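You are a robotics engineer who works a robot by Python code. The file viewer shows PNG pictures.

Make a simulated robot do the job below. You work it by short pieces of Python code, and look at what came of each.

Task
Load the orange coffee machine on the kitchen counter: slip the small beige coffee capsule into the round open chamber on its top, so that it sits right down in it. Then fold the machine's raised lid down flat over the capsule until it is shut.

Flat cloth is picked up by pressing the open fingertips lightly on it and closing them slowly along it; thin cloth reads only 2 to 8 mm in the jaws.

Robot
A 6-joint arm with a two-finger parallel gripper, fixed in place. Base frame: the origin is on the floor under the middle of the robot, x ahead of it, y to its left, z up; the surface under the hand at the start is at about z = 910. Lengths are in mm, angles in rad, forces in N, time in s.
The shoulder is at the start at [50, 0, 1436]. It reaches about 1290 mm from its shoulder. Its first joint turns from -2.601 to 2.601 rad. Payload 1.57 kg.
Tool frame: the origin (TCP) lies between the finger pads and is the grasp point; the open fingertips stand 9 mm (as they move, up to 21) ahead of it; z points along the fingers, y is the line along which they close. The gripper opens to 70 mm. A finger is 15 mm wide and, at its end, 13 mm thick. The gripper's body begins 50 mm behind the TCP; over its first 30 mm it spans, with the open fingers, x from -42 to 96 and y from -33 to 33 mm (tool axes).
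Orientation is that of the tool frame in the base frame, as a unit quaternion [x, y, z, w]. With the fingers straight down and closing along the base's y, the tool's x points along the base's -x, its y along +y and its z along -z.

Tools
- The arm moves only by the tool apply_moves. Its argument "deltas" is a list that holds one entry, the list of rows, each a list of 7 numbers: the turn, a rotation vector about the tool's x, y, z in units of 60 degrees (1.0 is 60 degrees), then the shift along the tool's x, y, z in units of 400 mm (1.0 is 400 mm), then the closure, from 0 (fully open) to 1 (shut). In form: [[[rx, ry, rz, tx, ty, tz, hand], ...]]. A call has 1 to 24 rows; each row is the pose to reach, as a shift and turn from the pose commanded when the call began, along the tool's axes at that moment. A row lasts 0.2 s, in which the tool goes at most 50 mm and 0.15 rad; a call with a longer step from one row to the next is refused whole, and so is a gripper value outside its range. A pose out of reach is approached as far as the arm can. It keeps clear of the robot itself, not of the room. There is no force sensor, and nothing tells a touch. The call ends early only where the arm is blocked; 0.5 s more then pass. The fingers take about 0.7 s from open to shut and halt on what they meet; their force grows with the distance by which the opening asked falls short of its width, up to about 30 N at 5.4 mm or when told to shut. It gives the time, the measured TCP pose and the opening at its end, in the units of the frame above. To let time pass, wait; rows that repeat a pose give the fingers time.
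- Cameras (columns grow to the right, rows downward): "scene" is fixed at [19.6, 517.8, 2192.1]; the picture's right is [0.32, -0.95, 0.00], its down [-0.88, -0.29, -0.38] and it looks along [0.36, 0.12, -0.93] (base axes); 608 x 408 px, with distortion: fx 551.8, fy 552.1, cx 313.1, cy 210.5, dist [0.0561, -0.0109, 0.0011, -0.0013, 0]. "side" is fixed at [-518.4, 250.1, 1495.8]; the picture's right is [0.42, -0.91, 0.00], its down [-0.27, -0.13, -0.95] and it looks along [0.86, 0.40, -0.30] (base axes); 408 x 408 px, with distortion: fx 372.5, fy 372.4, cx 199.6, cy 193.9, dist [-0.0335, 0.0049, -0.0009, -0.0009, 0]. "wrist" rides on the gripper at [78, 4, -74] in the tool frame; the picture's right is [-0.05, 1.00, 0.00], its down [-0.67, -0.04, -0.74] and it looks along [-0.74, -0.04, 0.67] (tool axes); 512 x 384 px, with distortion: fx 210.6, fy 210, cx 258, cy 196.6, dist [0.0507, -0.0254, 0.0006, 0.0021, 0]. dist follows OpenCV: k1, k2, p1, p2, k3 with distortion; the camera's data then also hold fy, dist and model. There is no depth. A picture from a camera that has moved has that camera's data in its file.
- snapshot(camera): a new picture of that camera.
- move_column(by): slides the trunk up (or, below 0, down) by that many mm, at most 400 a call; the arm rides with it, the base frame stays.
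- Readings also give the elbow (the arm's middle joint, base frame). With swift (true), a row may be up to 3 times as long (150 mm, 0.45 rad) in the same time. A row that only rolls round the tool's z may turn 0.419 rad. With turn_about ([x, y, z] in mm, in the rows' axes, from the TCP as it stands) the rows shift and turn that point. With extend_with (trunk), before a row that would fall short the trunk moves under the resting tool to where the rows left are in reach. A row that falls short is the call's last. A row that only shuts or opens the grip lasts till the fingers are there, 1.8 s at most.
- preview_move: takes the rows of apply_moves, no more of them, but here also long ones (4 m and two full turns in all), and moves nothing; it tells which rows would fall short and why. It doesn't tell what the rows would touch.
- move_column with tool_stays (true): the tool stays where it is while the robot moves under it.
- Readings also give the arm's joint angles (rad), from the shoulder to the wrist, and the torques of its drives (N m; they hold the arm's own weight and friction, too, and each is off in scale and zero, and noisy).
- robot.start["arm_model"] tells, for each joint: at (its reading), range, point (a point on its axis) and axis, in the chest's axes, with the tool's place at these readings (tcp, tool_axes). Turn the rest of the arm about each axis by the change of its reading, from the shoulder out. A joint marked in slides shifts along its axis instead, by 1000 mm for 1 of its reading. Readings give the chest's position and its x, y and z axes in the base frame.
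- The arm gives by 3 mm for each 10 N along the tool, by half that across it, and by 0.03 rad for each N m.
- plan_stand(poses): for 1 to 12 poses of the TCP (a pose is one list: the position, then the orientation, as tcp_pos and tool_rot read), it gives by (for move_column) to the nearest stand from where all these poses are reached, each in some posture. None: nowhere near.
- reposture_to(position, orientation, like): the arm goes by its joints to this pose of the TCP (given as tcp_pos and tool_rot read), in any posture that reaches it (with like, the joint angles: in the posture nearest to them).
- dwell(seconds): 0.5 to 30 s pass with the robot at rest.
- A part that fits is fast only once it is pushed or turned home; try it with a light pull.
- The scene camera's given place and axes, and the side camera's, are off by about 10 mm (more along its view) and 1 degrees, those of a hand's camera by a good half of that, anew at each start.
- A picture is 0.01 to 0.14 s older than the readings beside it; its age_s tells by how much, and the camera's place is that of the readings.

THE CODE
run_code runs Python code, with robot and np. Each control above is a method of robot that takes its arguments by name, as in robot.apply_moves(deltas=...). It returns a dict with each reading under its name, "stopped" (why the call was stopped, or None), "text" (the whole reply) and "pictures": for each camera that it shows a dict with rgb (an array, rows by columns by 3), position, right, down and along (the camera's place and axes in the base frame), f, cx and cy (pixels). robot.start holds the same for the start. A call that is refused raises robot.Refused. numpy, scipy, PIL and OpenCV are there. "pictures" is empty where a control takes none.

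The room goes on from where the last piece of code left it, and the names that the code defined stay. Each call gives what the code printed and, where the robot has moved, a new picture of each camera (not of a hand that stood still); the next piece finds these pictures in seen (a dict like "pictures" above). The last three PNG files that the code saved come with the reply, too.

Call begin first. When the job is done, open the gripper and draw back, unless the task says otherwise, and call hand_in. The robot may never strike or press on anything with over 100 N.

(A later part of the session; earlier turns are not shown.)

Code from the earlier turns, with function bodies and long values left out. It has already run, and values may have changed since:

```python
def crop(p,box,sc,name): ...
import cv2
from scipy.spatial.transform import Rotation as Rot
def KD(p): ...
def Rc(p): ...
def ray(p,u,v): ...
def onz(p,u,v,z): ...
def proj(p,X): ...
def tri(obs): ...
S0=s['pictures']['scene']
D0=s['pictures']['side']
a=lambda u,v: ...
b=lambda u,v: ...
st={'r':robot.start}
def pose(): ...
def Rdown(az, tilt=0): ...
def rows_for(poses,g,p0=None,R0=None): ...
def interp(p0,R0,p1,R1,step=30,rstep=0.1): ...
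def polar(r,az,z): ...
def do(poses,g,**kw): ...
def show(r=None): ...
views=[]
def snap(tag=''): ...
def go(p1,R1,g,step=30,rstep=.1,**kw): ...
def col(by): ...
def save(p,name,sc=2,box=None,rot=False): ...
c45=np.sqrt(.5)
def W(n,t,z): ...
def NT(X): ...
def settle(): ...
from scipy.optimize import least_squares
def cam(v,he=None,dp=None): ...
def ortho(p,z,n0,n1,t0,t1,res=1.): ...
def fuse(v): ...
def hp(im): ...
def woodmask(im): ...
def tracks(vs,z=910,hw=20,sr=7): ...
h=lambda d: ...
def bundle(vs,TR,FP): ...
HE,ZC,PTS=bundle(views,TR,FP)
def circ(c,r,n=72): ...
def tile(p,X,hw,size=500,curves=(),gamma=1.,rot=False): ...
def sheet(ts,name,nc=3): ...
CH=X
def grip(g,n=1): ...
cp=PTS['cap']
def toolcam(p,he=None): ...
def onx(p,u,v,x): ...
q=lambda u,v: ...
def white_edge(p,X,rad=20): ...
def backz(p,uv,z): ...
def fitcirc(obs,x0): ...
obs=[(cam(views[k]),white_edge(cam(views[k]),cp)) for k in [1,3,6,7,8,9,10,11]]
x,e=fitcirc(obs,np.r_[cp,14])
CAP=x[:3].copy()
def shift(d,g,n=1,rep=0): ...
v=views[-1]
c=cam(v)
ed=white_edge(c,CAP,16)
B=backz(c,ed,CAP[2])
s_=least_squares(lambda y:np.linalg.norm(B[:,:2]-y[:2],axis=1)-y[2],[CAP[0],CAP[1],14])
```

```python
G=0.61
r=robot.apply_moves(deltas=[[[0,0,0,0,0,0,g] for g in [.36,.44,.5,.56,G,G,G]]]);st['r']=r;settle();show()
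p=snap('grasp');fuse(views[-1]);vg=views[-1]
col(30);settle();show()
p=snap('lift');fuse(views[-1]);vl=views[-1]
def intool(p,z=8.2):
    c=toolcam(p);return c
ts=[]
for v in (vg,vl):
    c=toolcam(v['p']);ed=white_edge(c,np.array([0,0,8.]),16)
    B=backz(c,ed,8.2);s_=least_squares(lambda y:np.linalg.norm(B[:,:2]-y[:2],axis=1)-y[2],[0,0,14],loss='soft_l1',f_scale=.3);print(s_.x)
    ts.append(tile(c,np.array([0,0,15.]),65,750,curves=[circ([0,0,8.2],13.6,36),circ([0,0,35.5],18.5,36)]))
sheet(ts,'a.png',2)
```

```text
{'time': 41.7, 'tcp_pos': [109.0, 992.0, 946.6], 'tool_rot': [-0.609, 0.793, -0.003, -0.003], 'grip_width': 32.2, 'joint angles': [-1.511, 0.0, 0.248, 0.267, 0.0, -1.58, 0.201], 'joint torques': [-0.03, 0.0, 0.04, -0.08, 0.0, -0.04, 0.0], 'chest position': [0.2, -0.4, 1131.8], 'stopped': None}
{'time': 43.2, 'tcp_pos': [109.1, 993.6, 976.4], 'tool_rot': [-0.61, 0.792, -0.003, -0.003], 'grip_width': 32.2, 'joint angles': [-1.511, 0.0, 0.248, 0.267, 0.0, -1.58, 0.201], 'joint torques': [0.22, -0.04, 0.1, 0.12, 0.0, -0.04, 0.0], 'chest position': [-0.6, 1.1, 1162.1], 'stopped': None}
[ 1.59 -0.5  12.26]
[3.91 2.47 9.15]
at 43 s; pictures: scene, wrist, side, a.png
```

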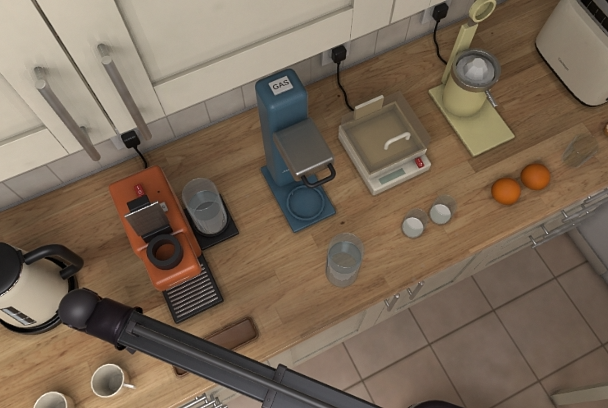

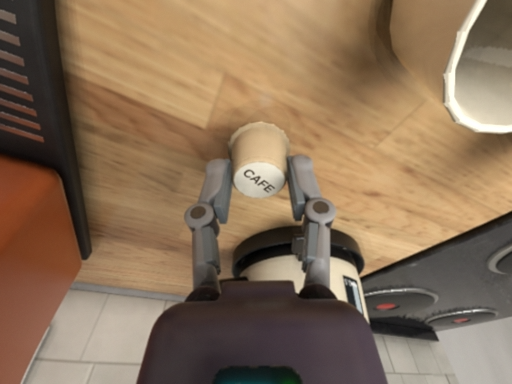

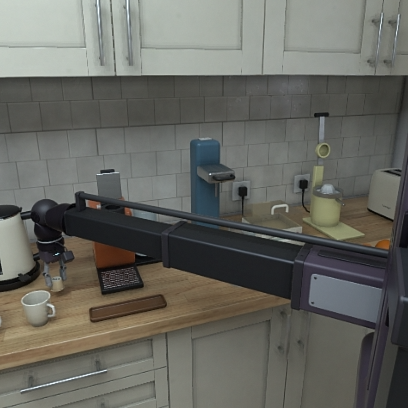

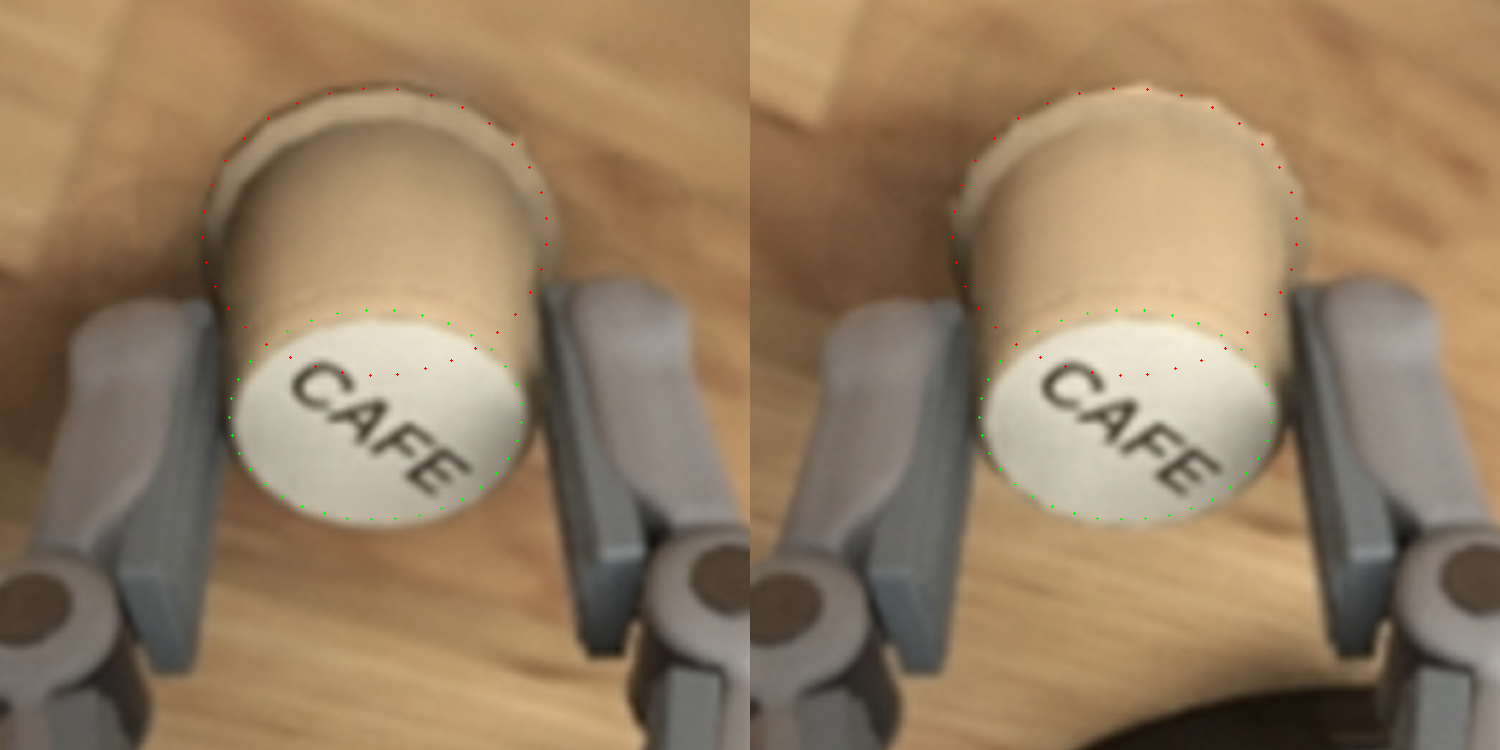

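```python
col(220);settle();show()
zc=pose()[0][2]
go(W(795,450.5,zc),Rdown(45),G,step=20,rstep=.07);settle();show()
p=snap('near');fuse(views[-1]);v=views[-1];print(NT(v['P']))
sheet([tile(cam(v),CH,70,900,gamma=.6,curves=[circ(CH,21),circ(CH,33),circ(CH-[0,0,28],21),circ(CH-[0,0,28],33)])],'a.png',1)
```

```text
{'time': 46.7, 'tcp_pos': [108.6, 992.3, 1196.2], 'tool_rot': [-0.61, 0.792, -0.003, -0.003], 'grip_width': 32.2, 'joint angles': [-1.511, 0.0, 0.248, 0.267, 0.0, -1.58, 0.201], 'joint torques': [0.2, -0.01, -0.11, -0.05, 0.01, -0.04, 0.0], 'chest position': [-0.2, 0.3, 1382.4], 'stopped': None}
{'time': 49.6, 'tcp_pos': [243.2, 879.5, 1196.3], 'tool_rot': [-0.384, 0.923, 0.002, 0.0], 'grip_width': 32.2, 'joint angles': [-1.354, 0.0, 0.201, 0.218, 0.002, -1.567, 0.565], 'joint torques': [-0.17, 0.0, 0.02, -0.03, 0.03, 0.01, -0.01], 'chest position': [-0.1, 0.3, 1382.4], 'stopped': None}
[ 793.82  450.18 1196.59]
at 50 s; pictures: scene, wrist, side, a.png
```

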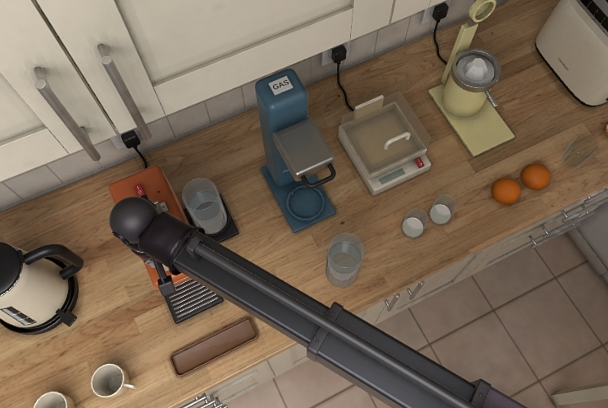

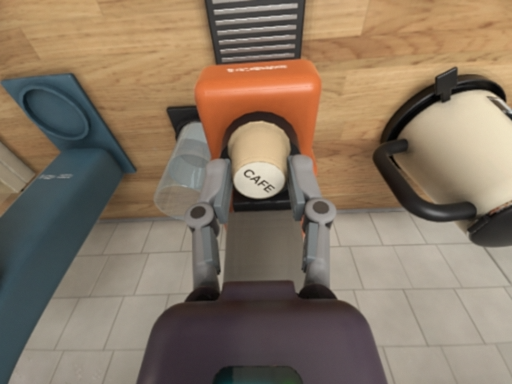

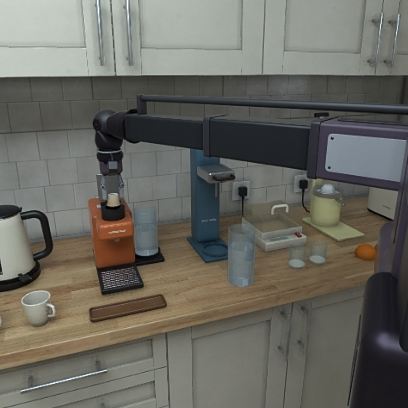

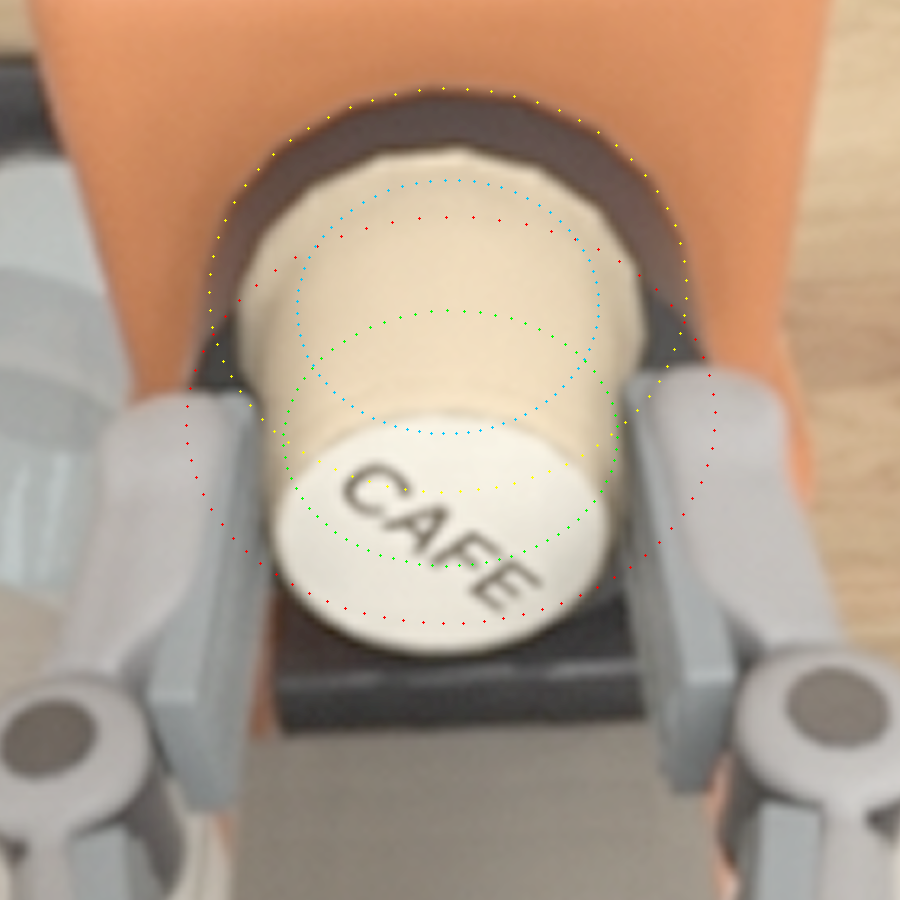

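```python
shift(W(827.3-793.8,0,0),G,3,1);settle();show()
p=snap('over');fuse(views[-1]);v=views[-1];print(NT(v['P']))
def capcurves(v): return v['R'].apply(circ([-.4,.4,35.5],18.8,48))+v['P']
sheet([tile(cam(v),CH,70,900,gamma=.6,curves=[circ(CH,21),circ(CH,33),capcurves(v),circ(CH-[0,0,28],33)])],'a.png',1)
print(NT(v['R'].apply([-.4,.4,35.5])+v['P']),NT(CH))
```

```text
{'time': 51.1, 'tcp_pos': [266.9, 904.1, 1196.1], 'tool_rot': [-0.38, 0.925, 0.003, 0.0], 'grip_width': 32.2, 'joint angles': [-1.333, 0.0, 0.216, 0.234, 0.002, -1.567, 0.555], 'joint torques': [-0.06, 0.02, -0.1, -0.09, 0.02, -0.03, 0.0], 'chest position': [-0.1, 0.3, 1382.4], 'stopped': None}
[ 828.06  450.25 1196.31]
[ 828.52  450.78 1160.81] [ 827.67  450.51 1139.08]
at 51 s; pictures: scene, wrist, side, a.png
```

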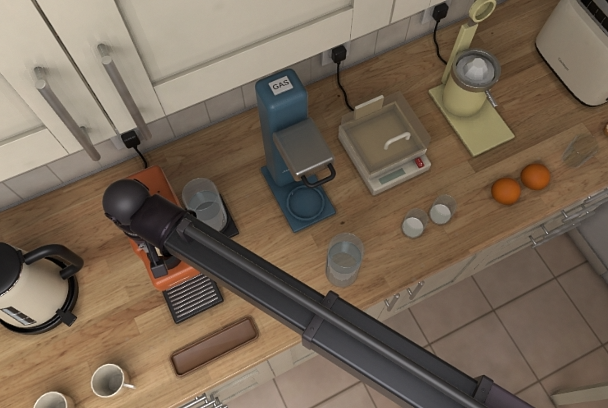

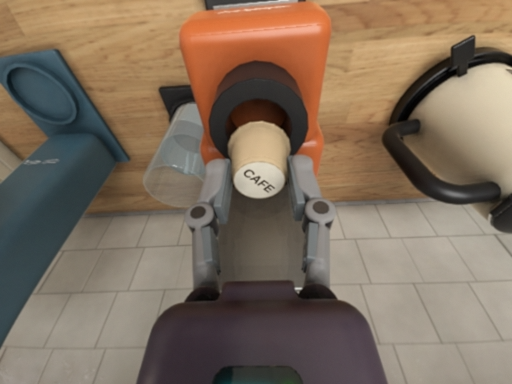

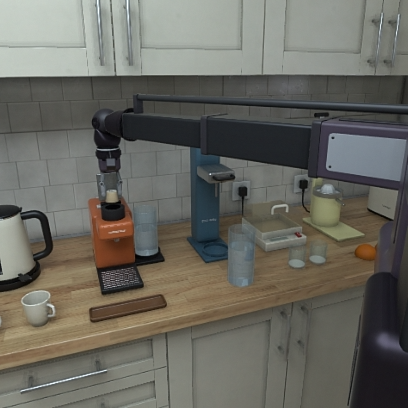

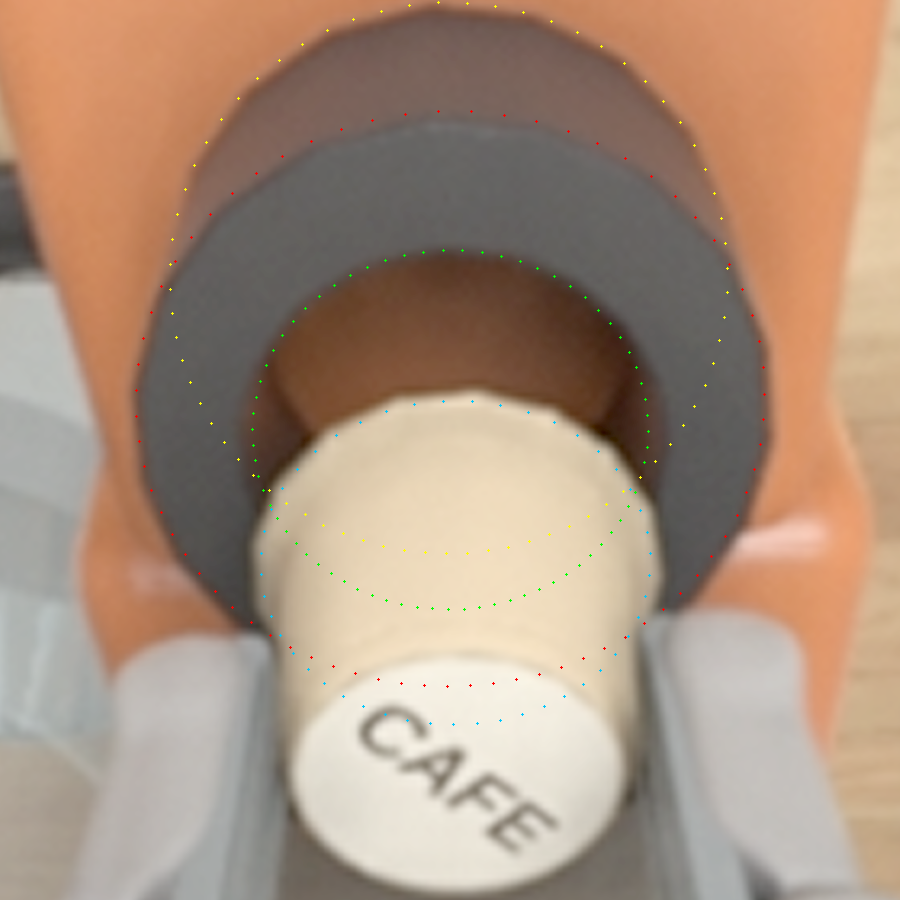

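```python
col(-18);settle();show()
p=snap('over2');fuse(views[-1]);v=views[-1];print(NT(v['P']))
CH2=CH+W(.7,.3,0)
sheet([tile(cam(v),CH,70,900,gamma=.6,curves=[circ(CH2,22),circ(CH2,33),capcurves(v)])],'a.png',1)
print(NT(v['R'].apply([-.4,.4,35.5])+v['P']),NT(CH2))
```

```text
{'time': 52.5, 'tcp_pos': [266.7, 903.1, 1178.4], 'tool_rot': [-0.38, 0.925, 0.003, 0.0], 'grip_width': 32.2, 'joint angles': [-1.335, 0.0, 0.215, 0.234, 0.002, -1.567, 0.555], 'joint torques': [0.15, -0.01, -0.03, 0.2, 0.02, 0.0, 0.0], 'chest position': [-0.1, 0.4, 1366.4], 'stopped': None}
[ 827.72  449.65 1178.33]
[ 828.2   450.21 1142.83] [ 828.37  450.81 1139.08]
at 53 s; pictures: scene, wrist, side, a.png
```

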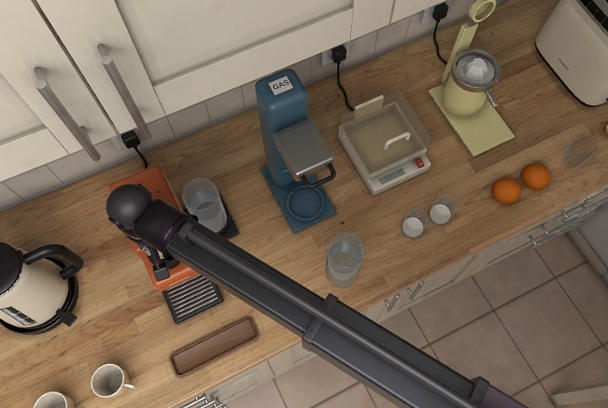

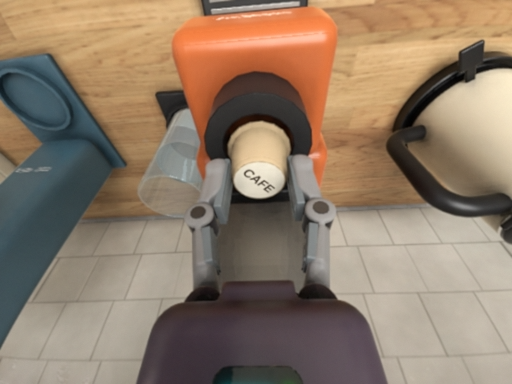

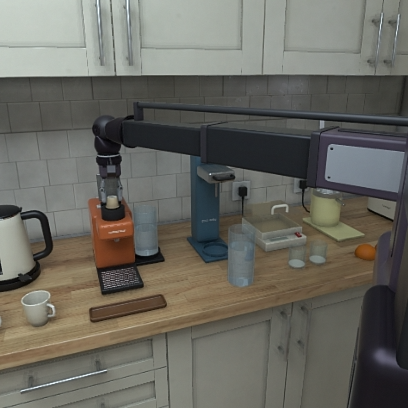

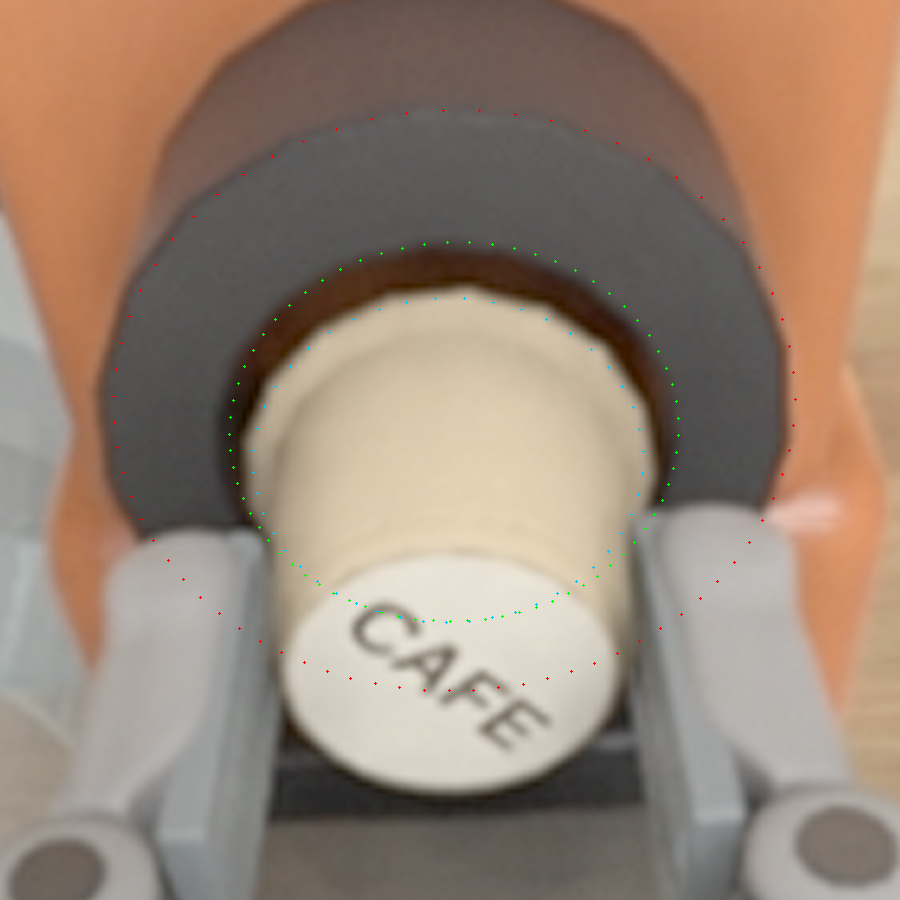

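```python
ts=[]
for d in (-9,-9):
    col(d);settle();show()
    p=snap('in');fuse(views[-1]);v=views[-1];print(NT(v['P']))
    ts.append(tile(cam(v),CH,80,750,gamma=.6,curves=[circ(CH2,22),circ(CH2,33),capcurves(v)]))
sheet(ts,'a.png',2)
```

```text
{'time': 53.7, 'tcp_pos': [266.6, 905.1, 1169.3], 'tool_rot': [-0.38, 0.925, 0.003, 0.0], 'grip_width': 32.2, 'joint angles': [-1.333, 0.0, 0.216, 0.234, 0.002, -1.567, 0.555], 'joint torques': [-0.04, -0.02, -0.1, -0.28, 0.02, -0.01, 0.0], 'chest position': [-0.5, 0.1, 1354.9], 'stopped': None}
[ 828.75  450.67 1169.27]
{'time': 55.0, 'tcp_pos': [266.7, 903.6, 1159.6], 'tool_rot': [-0.38, 0.925, 0.002, 0.0], 'grip_width': 32.2, 'joint angles': [-1.335, 0.0, 0.216, 0.234, 0.002, -1.569, 0.555], 'joint torques': [0.66, -0.03, 0.23, 0.29, -0.05, 0.03, 0.0], 'chest position': [-0.4, -0.7, 1345.6], 'stopped': None}
[ 827.74  450.48 1159.57]
at 55 s; pictures: scene, wrist, side, a.png
```

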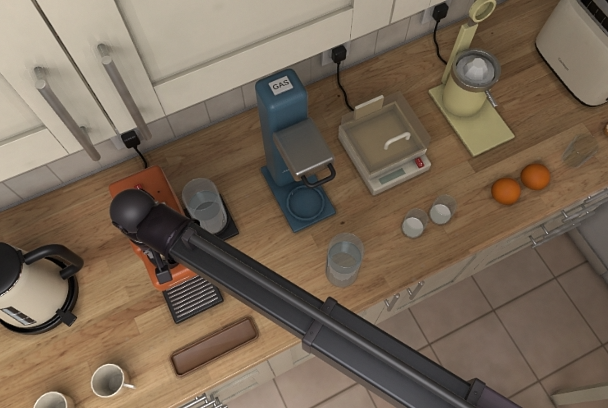

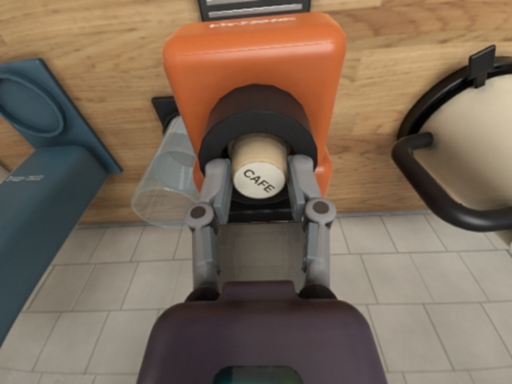

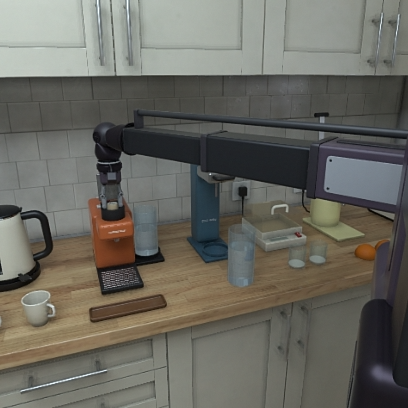

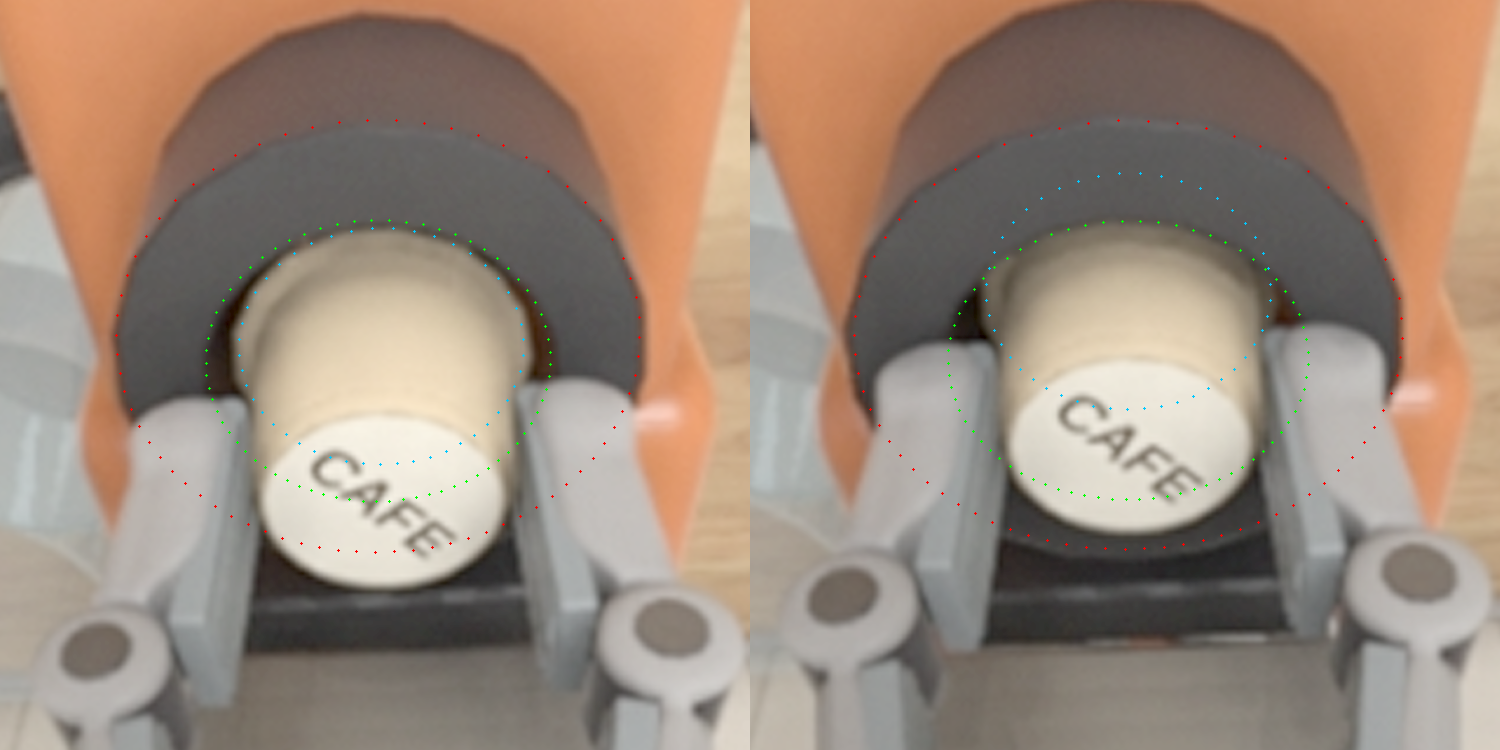

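```python
r=robot.apply_moves(deltas=[[[0,0,0,0,0,0,g] for g in [.56,.51,.46,.4,.4]]]);st['r']=r;settle();show()
p=snap('rel');fuse(views[-1]);v1_=views[-1]
col(35);settle();show()
p=snap('rel2');fuse(views[-1]);v2_=views[-1]
sheet([tile(cam(v),CH,80,750,gamma=.7,curves=[circ(CH2,22),circ(CH2,33),circ(CH2,13.6)]) for v in (v1_,v2_)],'a.png',2)
```

```text
{'time': 56.8, 'tcp_pos': [267.1, 903.2, 1159.6], 'tool_rot': [-0.38, 0.925, 0.002, 0.0], 'grip_width': 42.4, 'joint angles': [-1.335, 0.0, 0.216, 0.234, 0.0, -1.569, 0.555], 'joint torques': [0.05, -0.01, 0.07, -0.06, 0.01, -0.02, -0.01], 'chest position': [-0.2, -0.5, 1345.8], 'stopped': None}
{'time': 58.4, 'tcp_pos': [267.6, 903.8, 1195.9], 'tool_rot': [-0.38, 0.925, 0.002, 0.0], 'grip_width': 42.4, 'joint angles': [-1.335, 0.0, 0.216, 0.234, 0.0, -1.569, 0.555], 'joint torques': [0.08, 0.01, 0.12, 0.09, 0.01, -0.03, 0.0], 'chest position': [0.6, 1.6, 1381.7], 'stopped': None}
at 58 s; pictures: scene, wrist, side, a.png
```

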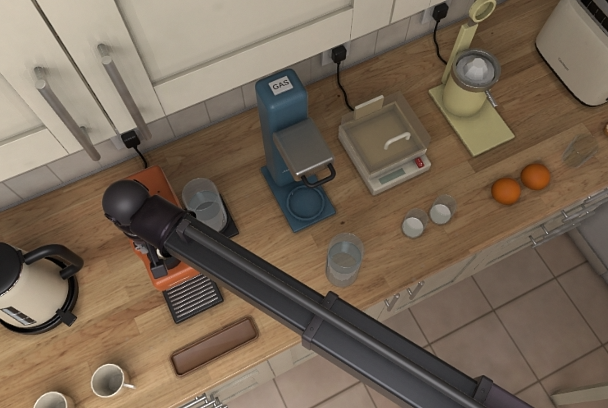

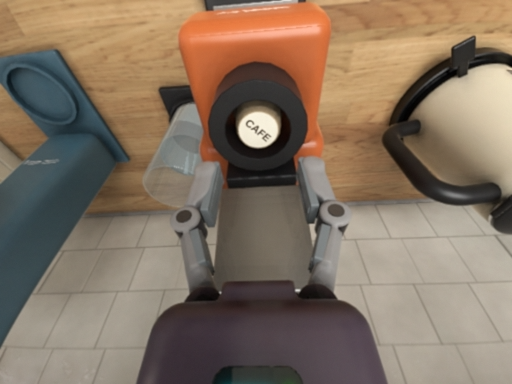

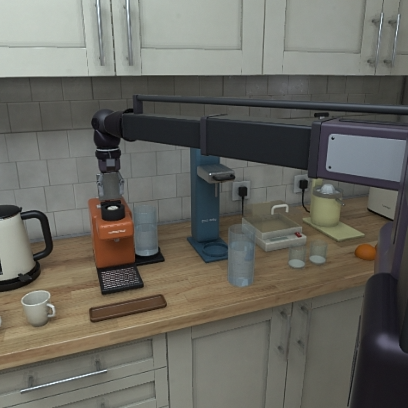

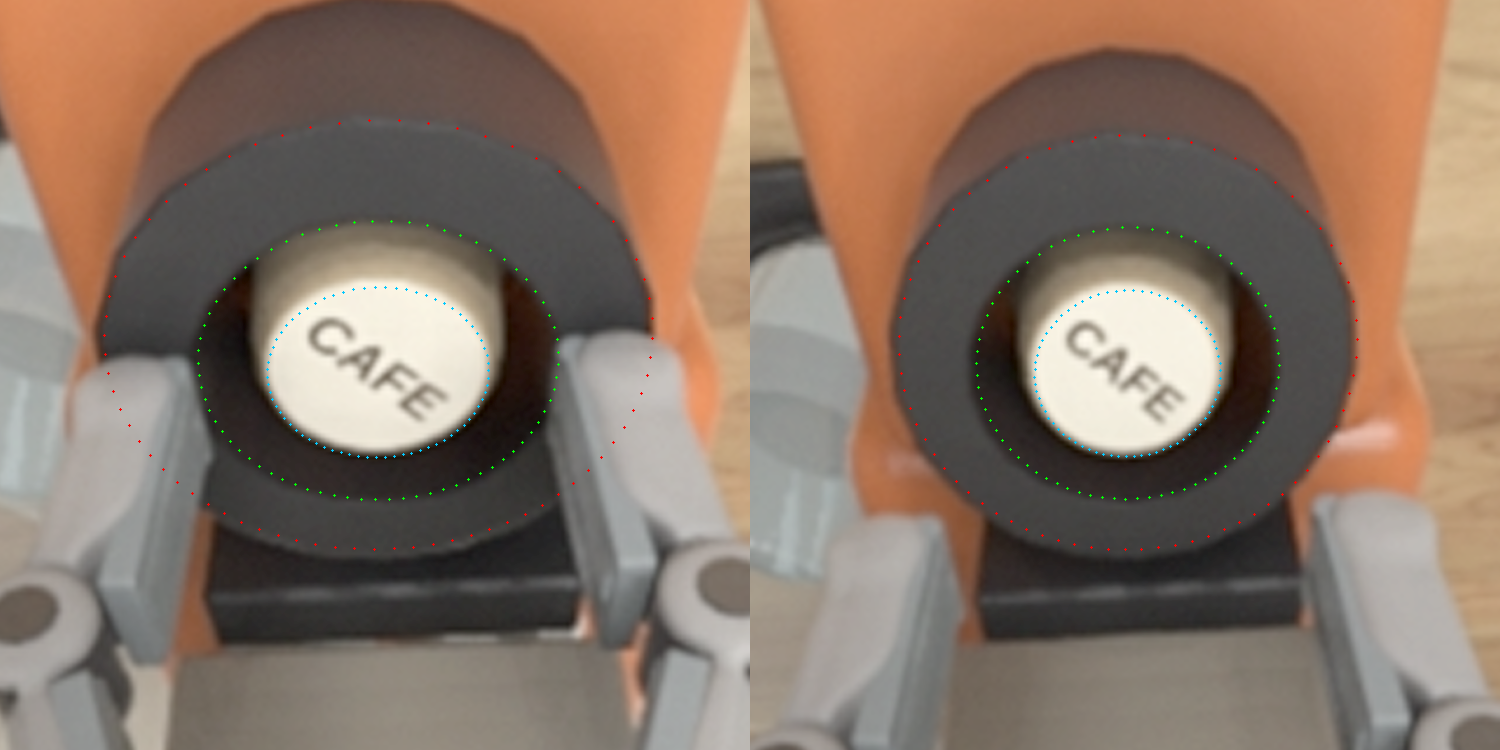

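```python
obs=[(cam(v),white_edge(cam(v),CH2,16)) for v in (v1_,v2_)]
x,e=fitcirc(obs,np.r_[CH2,14]);print('capsule top',NT(x[:3]),x[3],e)
for n,d in {'tab R lo':{3:(494,533),6:(190,706)},'tab R top':{3:(496,549),6:(186,724)},'tab L top':{3:(568,547),6:(262,722),4:(624,562)},'tab L':{3:(569,530),6:(262,706),4:(621,548)}}.items():
    X,r_=tri([(cam(views[k]),*uv) for k,uv in h(d).items()]);print(n,NT(X),r_)
# refine the fixed cameras
known={'cap':(CAP,(238,760),(238,690)),'ch':(CH2,(418,440),(514,285)),'lidL':(PTS['lidTL'],(261,302),(432,122)),'lidR':(PTS['lidTR'],(392,248),(547,112)),'tL':(PTS['trayL']*[1,1,0]+[0,0,922],(465,730),(461,712)),'tR':(PTS['trayR']*[1,1,0]+[0,0,922],(654,637),(668,675))}
def adj(p,y):
    M=Rot.from_rotvec(y[3:]).as_matrix()@Rc(p);q=dict(p);q.update(position=p['position']+y[:3],right=M[:,0],down=M[:,1],along=M[:,2]);return q
fx=[]
for i,(p,f) in enumerate([(S0,a),(D0,b)]):
    s_=least_squares(lambda y:np.r_[y[:3]/10,y[3:]/.017,np.concatenate([(proj(adj(p,y),k[0])[0]-f(*k[1+i])[1:])/.6 for k in known.values()])],np.zeros(6))
    print(s_.x[:3],np.degrees(s_.x[3:]),np.abs(s_.fun[6:]).max()*.6);fx.append(adj(p,s_.x))
S1,D1=fx
for n,A_,B_ in [('handle1 low',(97,158),(102,65)),('handle2 low',(148,138),(131,65)),('door gap low',(120,133),(115.3,75.5)),('door gap2 low',(350,40),(263,74))]:
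    X,r_=tri([(S1,*A_),(D1,*B_)]);print(n,NT(X),r_)
for n,A_,B_ in [('tab L',(268,250),(452,100)),('tab R',(348,220),(522,96))]:
    X,r_=tri([(S1,*a(*A_)[1:]),(D1,*b(*B_)[1:])]);print(n,NT(X),r_)
# bar end: on the arm's vertical plane
P=pose()[0];az=np.arctan2(P[1],P[0]-50);nrm=np.array([-np.sin(az),np.cos(az),0])
for nm,uv in [('bar end top',(135,95)),('wrist top',(106,110)),('wrist bottom',(109,153))]:
    o,d=ray(D1,*uv);X=o+d*((np.array([50,0,0])-o)@nrm)/(d@nrm);print(nm,NT(X),'above axis',X[2]-st['r']['chest position'][2],'behind wrist',np.hypot(P[0]-50,P[1])-np.hypot(X[0]-50,X[1]))
save(seen['side'],'a.png',5,(60,60,220,240))
```

```text
capsule top [ 828.4   450.56 1137.12] 13.721272930206707 0.1281893306521233
tab R lo [ 888.95  430.89 1229.72] [1.8, 1.8]
tab R top [ 889.89  432.02 1237.55] [2.0, 2.0]
tab L top [ 899.91  469.89 1234.56] [0.9, 3.6, 3.1]
tab L [ 895.56  470.94 1227.74] [0.5, 4.8, 4.3]
[ 2.01  6.3  13.39] [-0.72 -0.22 -0.57] 1.010125675915532
[-14.35  -6.37   2.  ] [0.25 0.71 0.33] 0.3810487601555792
handle1 low [ 830.69  447.4  1524.71] [0.8, 0.8]
handle2 low [ 829.26  373.99 1524.43] [1.8, 1.8]
door gap low [ 872.31  409.3  1498.25] [0.0, 0.0]
door gap2 low [ 857.42    0.73 1496.23] [32.1, 32.1]
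tab L [ 908.5   470.   1231.84] [0.0, 0.0]
tab R [ 906.37  430.22 1231.2 ] [1.0, 1.0]
bar end top [ 722.42  385.07 1452.5 ] above axis 70.80056783908503 behind wrist 124.13480702989659
wrist top [ 822.77  446.48 1411.35] above axis 29.650515658583345 behind wrist 6.4857112150501735
wrist bottom [ 824.81  447.72 1295.7 ] above axis -86.00392980891411 behind wrist 4.095039257281314
at 58 s; pictures: a.png
```

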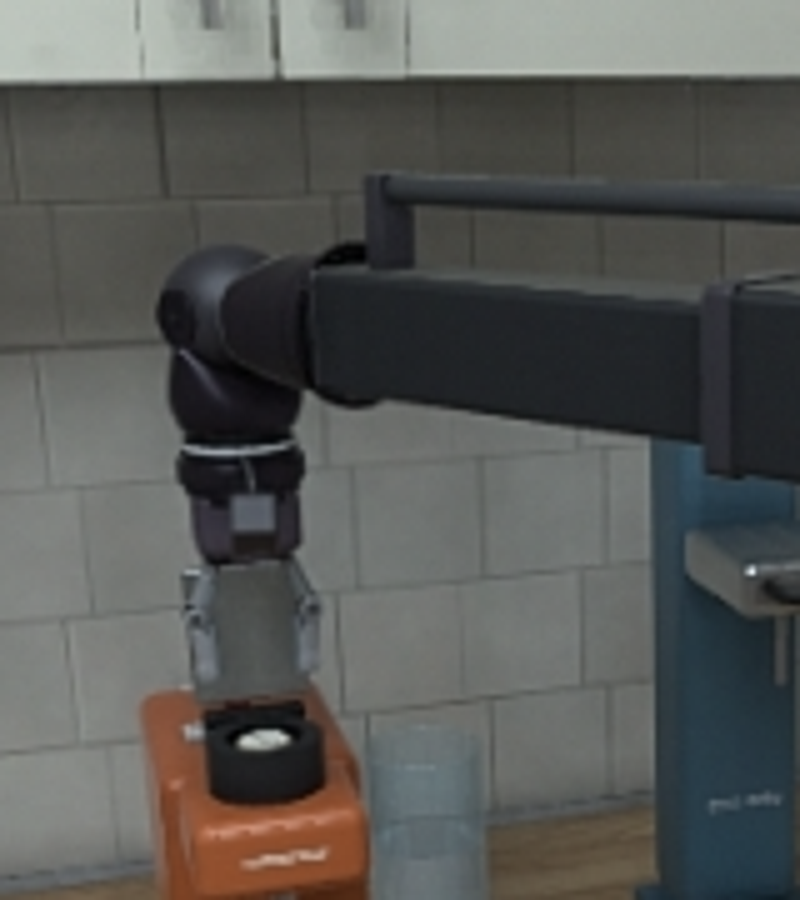

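```python
shift(W(-25,0,0),.4,1,0)
col(24);show()
zc=pose()[0][2]
go(W(805,570,zc),Rdown(30),1,step=25);
go(W(910,572,zc),Rdown(-5),1,step=25);settle();show()
p=snap('prof');fuse(views[-1]);vp=views[-1];save(p,'a.png',2)
LID=[PTS[k] for k in ['lidTL','lidTR','lidBL','lidBR']]
sheet([tile(cam(vp),W(885,465,1185),80,900,gamma=.8,curves=[np.array(LID),circ(CH2,33)])],'b.png',1)
```

```text
{'time': 60.0, 'tcp_pos': [249.2, 887.7, 1219.4], 'tool_rot': [-0.38, 0.925, 0.001, 0.0], 'grip_width': 42.4, 'joint angles': [-1.349, 0.0, 0.206, 0.223, 0.0, -1.569, 0.571], 'joint torques': [-0.31, -0.02, -0.08, 0.0, 0.01, -0.04, 0.01], 'chest position': [0.0, -0.4, 1405.0], 'stopped': None}
{'time': 63.9, 'tcp_pos': [239.1, 1047.2, 1220.0], 'tool_rot': [0.041, 0.999, -0.003, 0.0], 'grip_width': 0.0, 'joint angles': [-1.393, 0.0, 0.284, 0.302, -0.002, -1.576, 1.475], 'joint torques': [-0.13, -0.01, -0.12, -0.11, -0.01, 0.0, -0.02], 'chest position': [-0.1, -0.7, 1405.1], 'stopped': None}
at 64 s; pictures: scene, wrist, side, a.png, b.png
```

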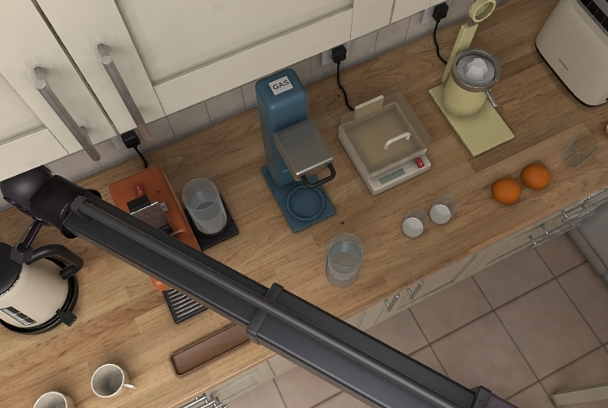

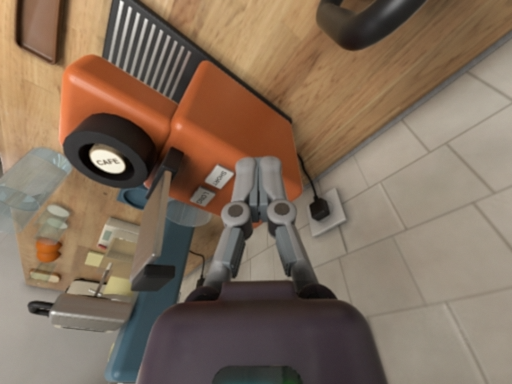

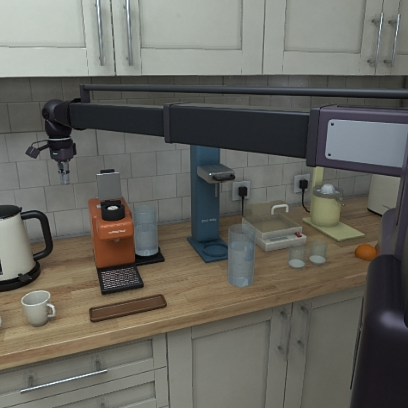

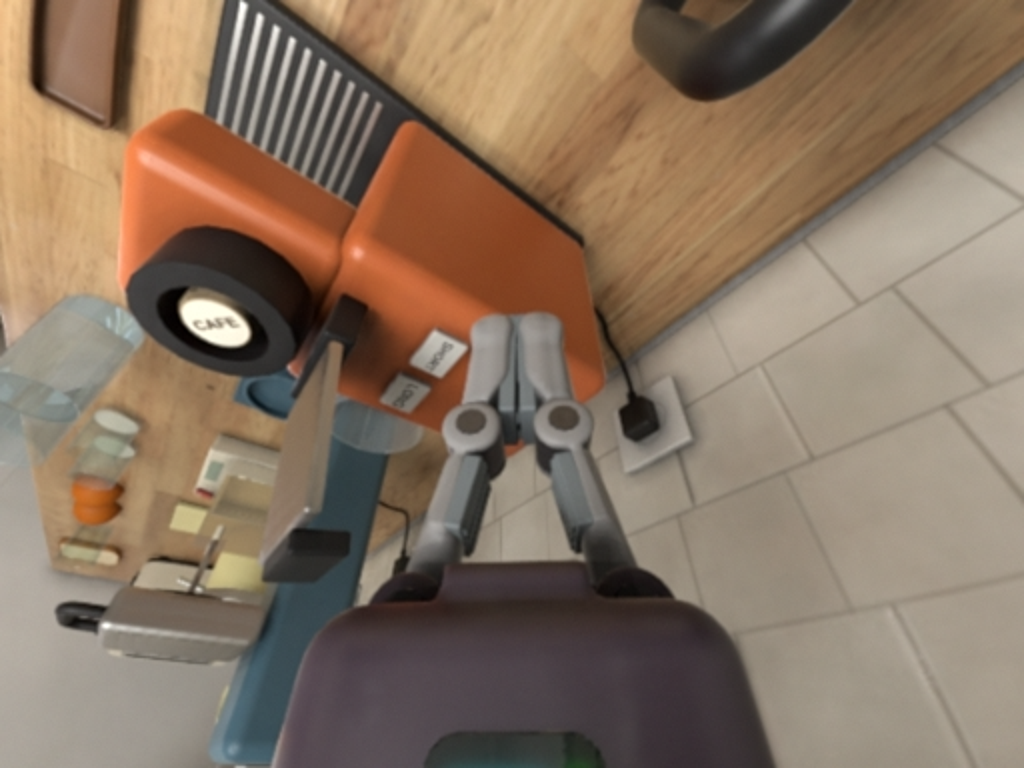

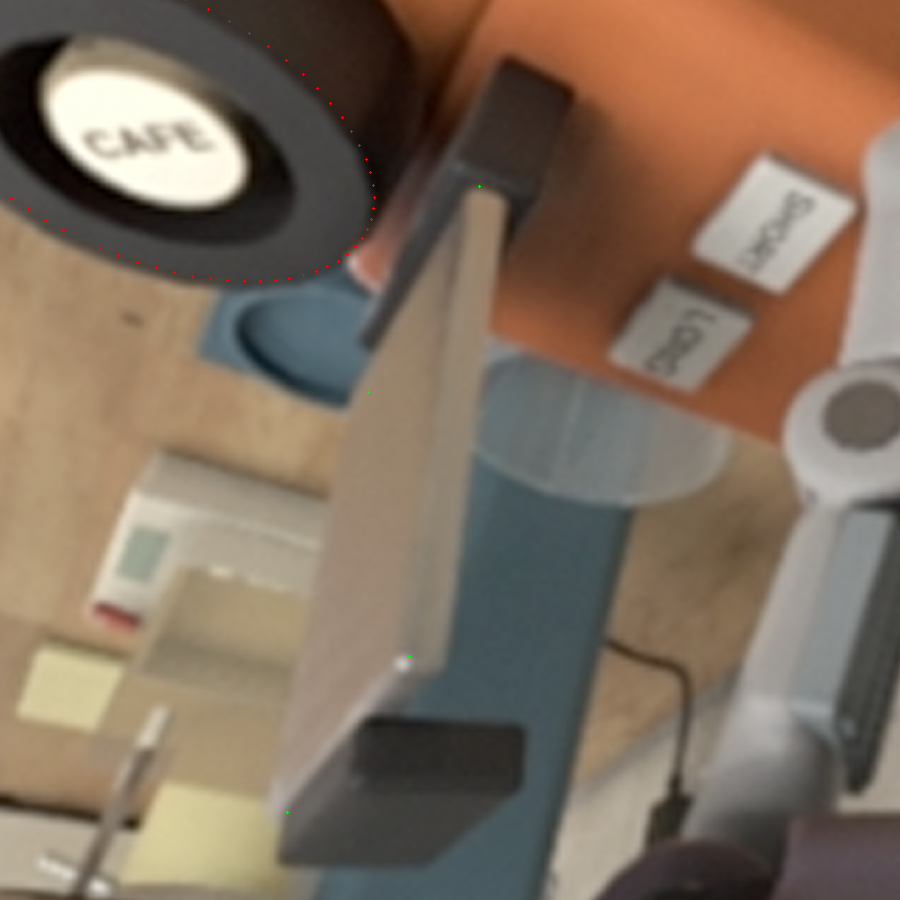

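```python
c=cam(vp);u0,v0=proj(c,W(885,465,1185))[0];sc=900/160
def ont(p,u,v,t):
    o,d=ray(p,u,v);nr=np.array([-c45,c45,0]);return o+d*(t-o@nr)/(d@nr)
for nm,(u,v),t in [('lid bot front',(470,190),484),('lid bot back',(506,198),484),('lid top front',(402,660),484),('lid top back',(443,668),484),('tab front lo',(362,716),470),('tab back lo',(526,727),470),('tab back hi',(520,785),470),('tab front hi',(350,780),470),('tab R front hi',(278,863),431),('tab R back hi',(428,866),431),('blk top front',(455,165),480),('blk top back',(530,195),480),('blk bot front',(505,55),480),('blk bot back',(575,95),480)]:
    print(nm,NT(ont(c,u0+(u-450)/sc,v0+(v-450)/sc,t)))
```

```text
lid bot front [ 871.87  484.   1150.99]
lid bot back [ 877.14  484.   1149.36]
lid top front [ 885.7   484.   1226.82]
lid top back [ 890.5   484.   1226.52]
tab front lo [ 885.67  470.   1228.96]
tab back lo [ 905.89  470.   1225.46]
tab back hi [ 907.14  470.   1233.05]
tab front hi [ 886.93  470.   1236.76]
tab R front hi [ 887.57  431.   1236.5 ]
tab R back hi [ 907.55  431.   1233.41]
blk top front [ 868.65  480.   1143.52]
blk top back [ 880.82  480.   1142.65]
blk bot front [ 868.73  480.   1113.41]
blk bot back [ 881.97  480.   1114.51]
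at 64 s; pictures: none, as the robot has not moved
```

```python
col(7);show()
zc=pose()[0][2]
go(W(932,545,zc),Rdown(45),1,step=20);show()
go(W(932,450.5,zc),Rdown(45),1,step=20);settle();show();print(NT(pose()[0]))
p=snap('behind');fuse(views[-1]);save(p,'a.png',2)
```

```text
{'time': 64.7, 'tcp_pos': [238.7, 1049.1, 1226.2], 'tool_rot': [0.041, 0.999, -0.003, 0.0], 'grip_width': 0.0, 'joint angles': [-1.393, 0.0, 0.284, 0.302, -0.002, -1.576, 1.475], 'joint torques': [-0.11, -0.03, 0.05, 0.07, 0.02, -0.02, -0.01], 'chest position': [-1.1, 1.4, 1413.4], 'stopped': None}
{'time': 66.8, 'tcp_pos': [274.6, 1043.4, 1225.9], 'tool_rot': [-0.382, 0.924, 0.004, 0.004], 'grip_width': 0.0, 'joint angles': [-1.36, 0.0, 0.284, 0.3, -0.002, -1.562, 0.576], 'joint torques': [0.53, 0.01, 0.2, 0.26, -0.02, -0.08, -0.03], 'chest position': [-1.0, 1.3, 1413.4], 'stopped': None}
{'time': 68.8, 'tcp_pos': [339.8, 977.0, 1226.6], 'tool_rot': [-0.38, 0.925, -0.001, -0.001], 'grip_width': 0.0, 'joint angles': [-1.283, 0.0, 0.262, 0.278, 0.0, -1.574, 0.499], 'joint torques': [-0.24, -0.03, 0.02, -0.4, -0.01, -0.02, 0.0], 'chest position': [-1.1, 1.3, 1413.4], 'stopped': None}
[ 931.12  450.57 1226.6 ]
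at 69 s; pictures: scene, wrist, side, a.png
```

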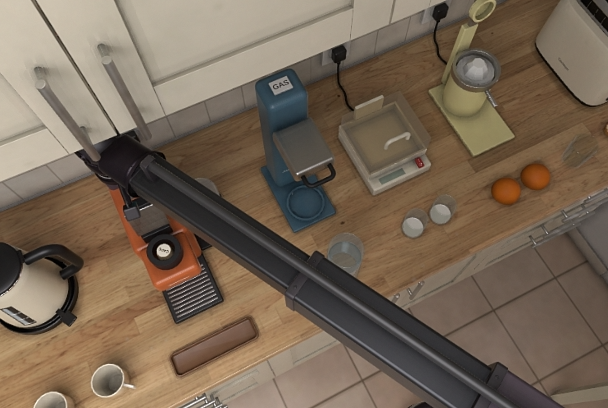

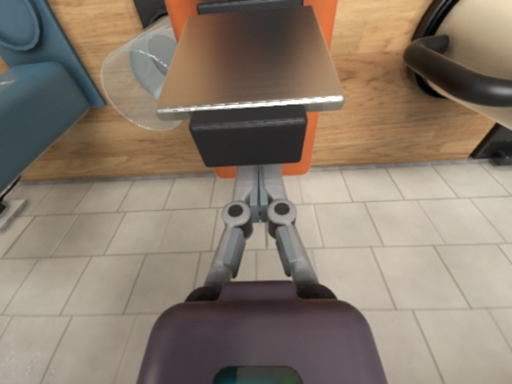

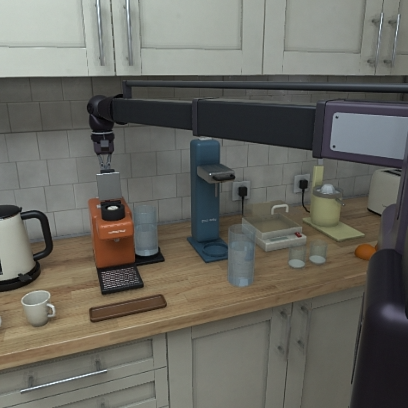

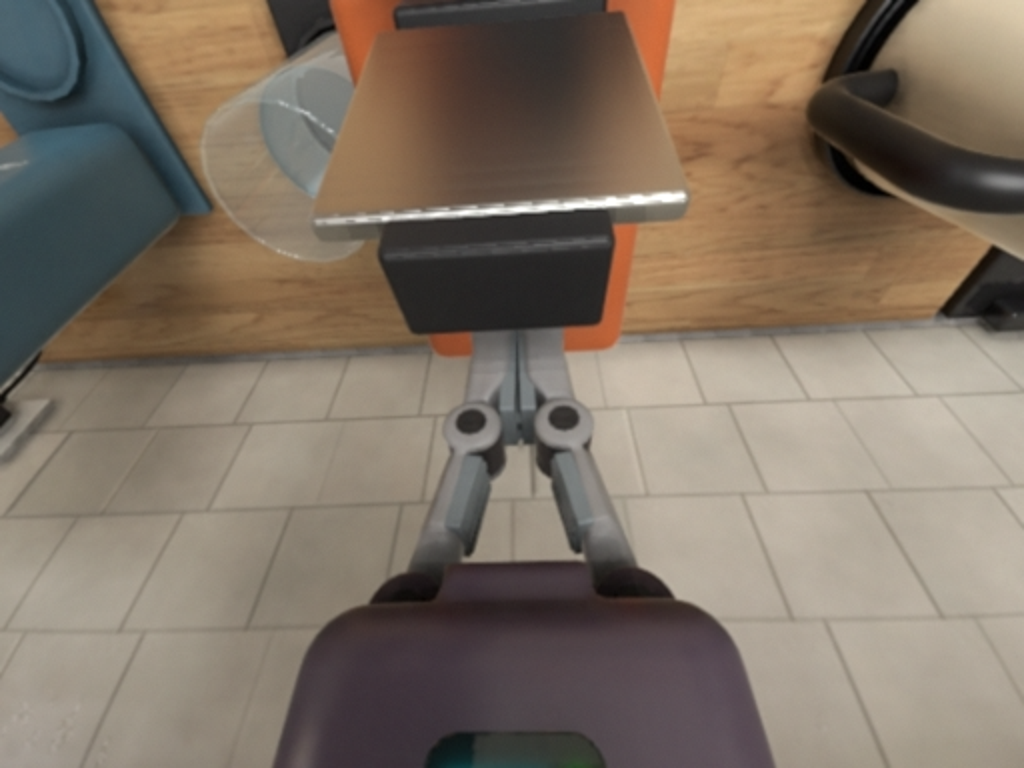

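```python
def status(tag):
    settle();r=st['r'];P,R=pose();print(tag,NT(P),'drop',round(r['chest position'][2]-P[2],1),'tilt',np.degrees((Rdown(45).inv()*R).as_rotvec()),r['joint torques'],r['grip_width'],r['stopped'])
    p=snap(tag);fuse(views[-1]);return views[-1]
def lidcurves(th):
    a_=np.radians(th);L=lambda s_,w,t:W(873.5-s_*np.cos(a_)+w*np.sin(a_),t,1143+s_*np.sin(a_)+w*np.cos(a_))
    def poly(ps): return np.vstack([np.linspace(ps[i],ps[(i+1)%len(ps)],12) for i in range(len(ps))])
    return [poly([L(7,-2.5,484),L(85,-2.5,484),L(85,-2.5,416.5),L(7,-2.5,416.5)]),poly([L(94.5,-3,470),L(94.5,17.5,470),L(94.5,17.5,431),L(94.5,-3,431)])]
shift(W(-36,0,0),1,8);va=status('push1')
shift(W(-25,0,0),1,5);vb=status('push2')
sheet([tile(cam(va),(258,130),130,750,curves=lidcurves(88)),tile(cam(vb),(258,130),130,750,curves=lidcurves(72))],'a.png',2)
```

```text
push1 [ 894.99  450.78 1226.3 ] drop 187.1 tilt [0.17 0.19 0.23] [0.25, 0.0, 0.05, 0.04, 0.01, -0.02, -0.01] 0.0 None
push2 [ 869.67  450.92 1225.9 ] drop 187.5 tilt [0.17 0.19 0.23] [0.06, -0.01, 0.14, 0.17, 0.01, -0.01, -0.01] 0.0 None
at 73 s; pictures: scene, wrist, side, a.png
```

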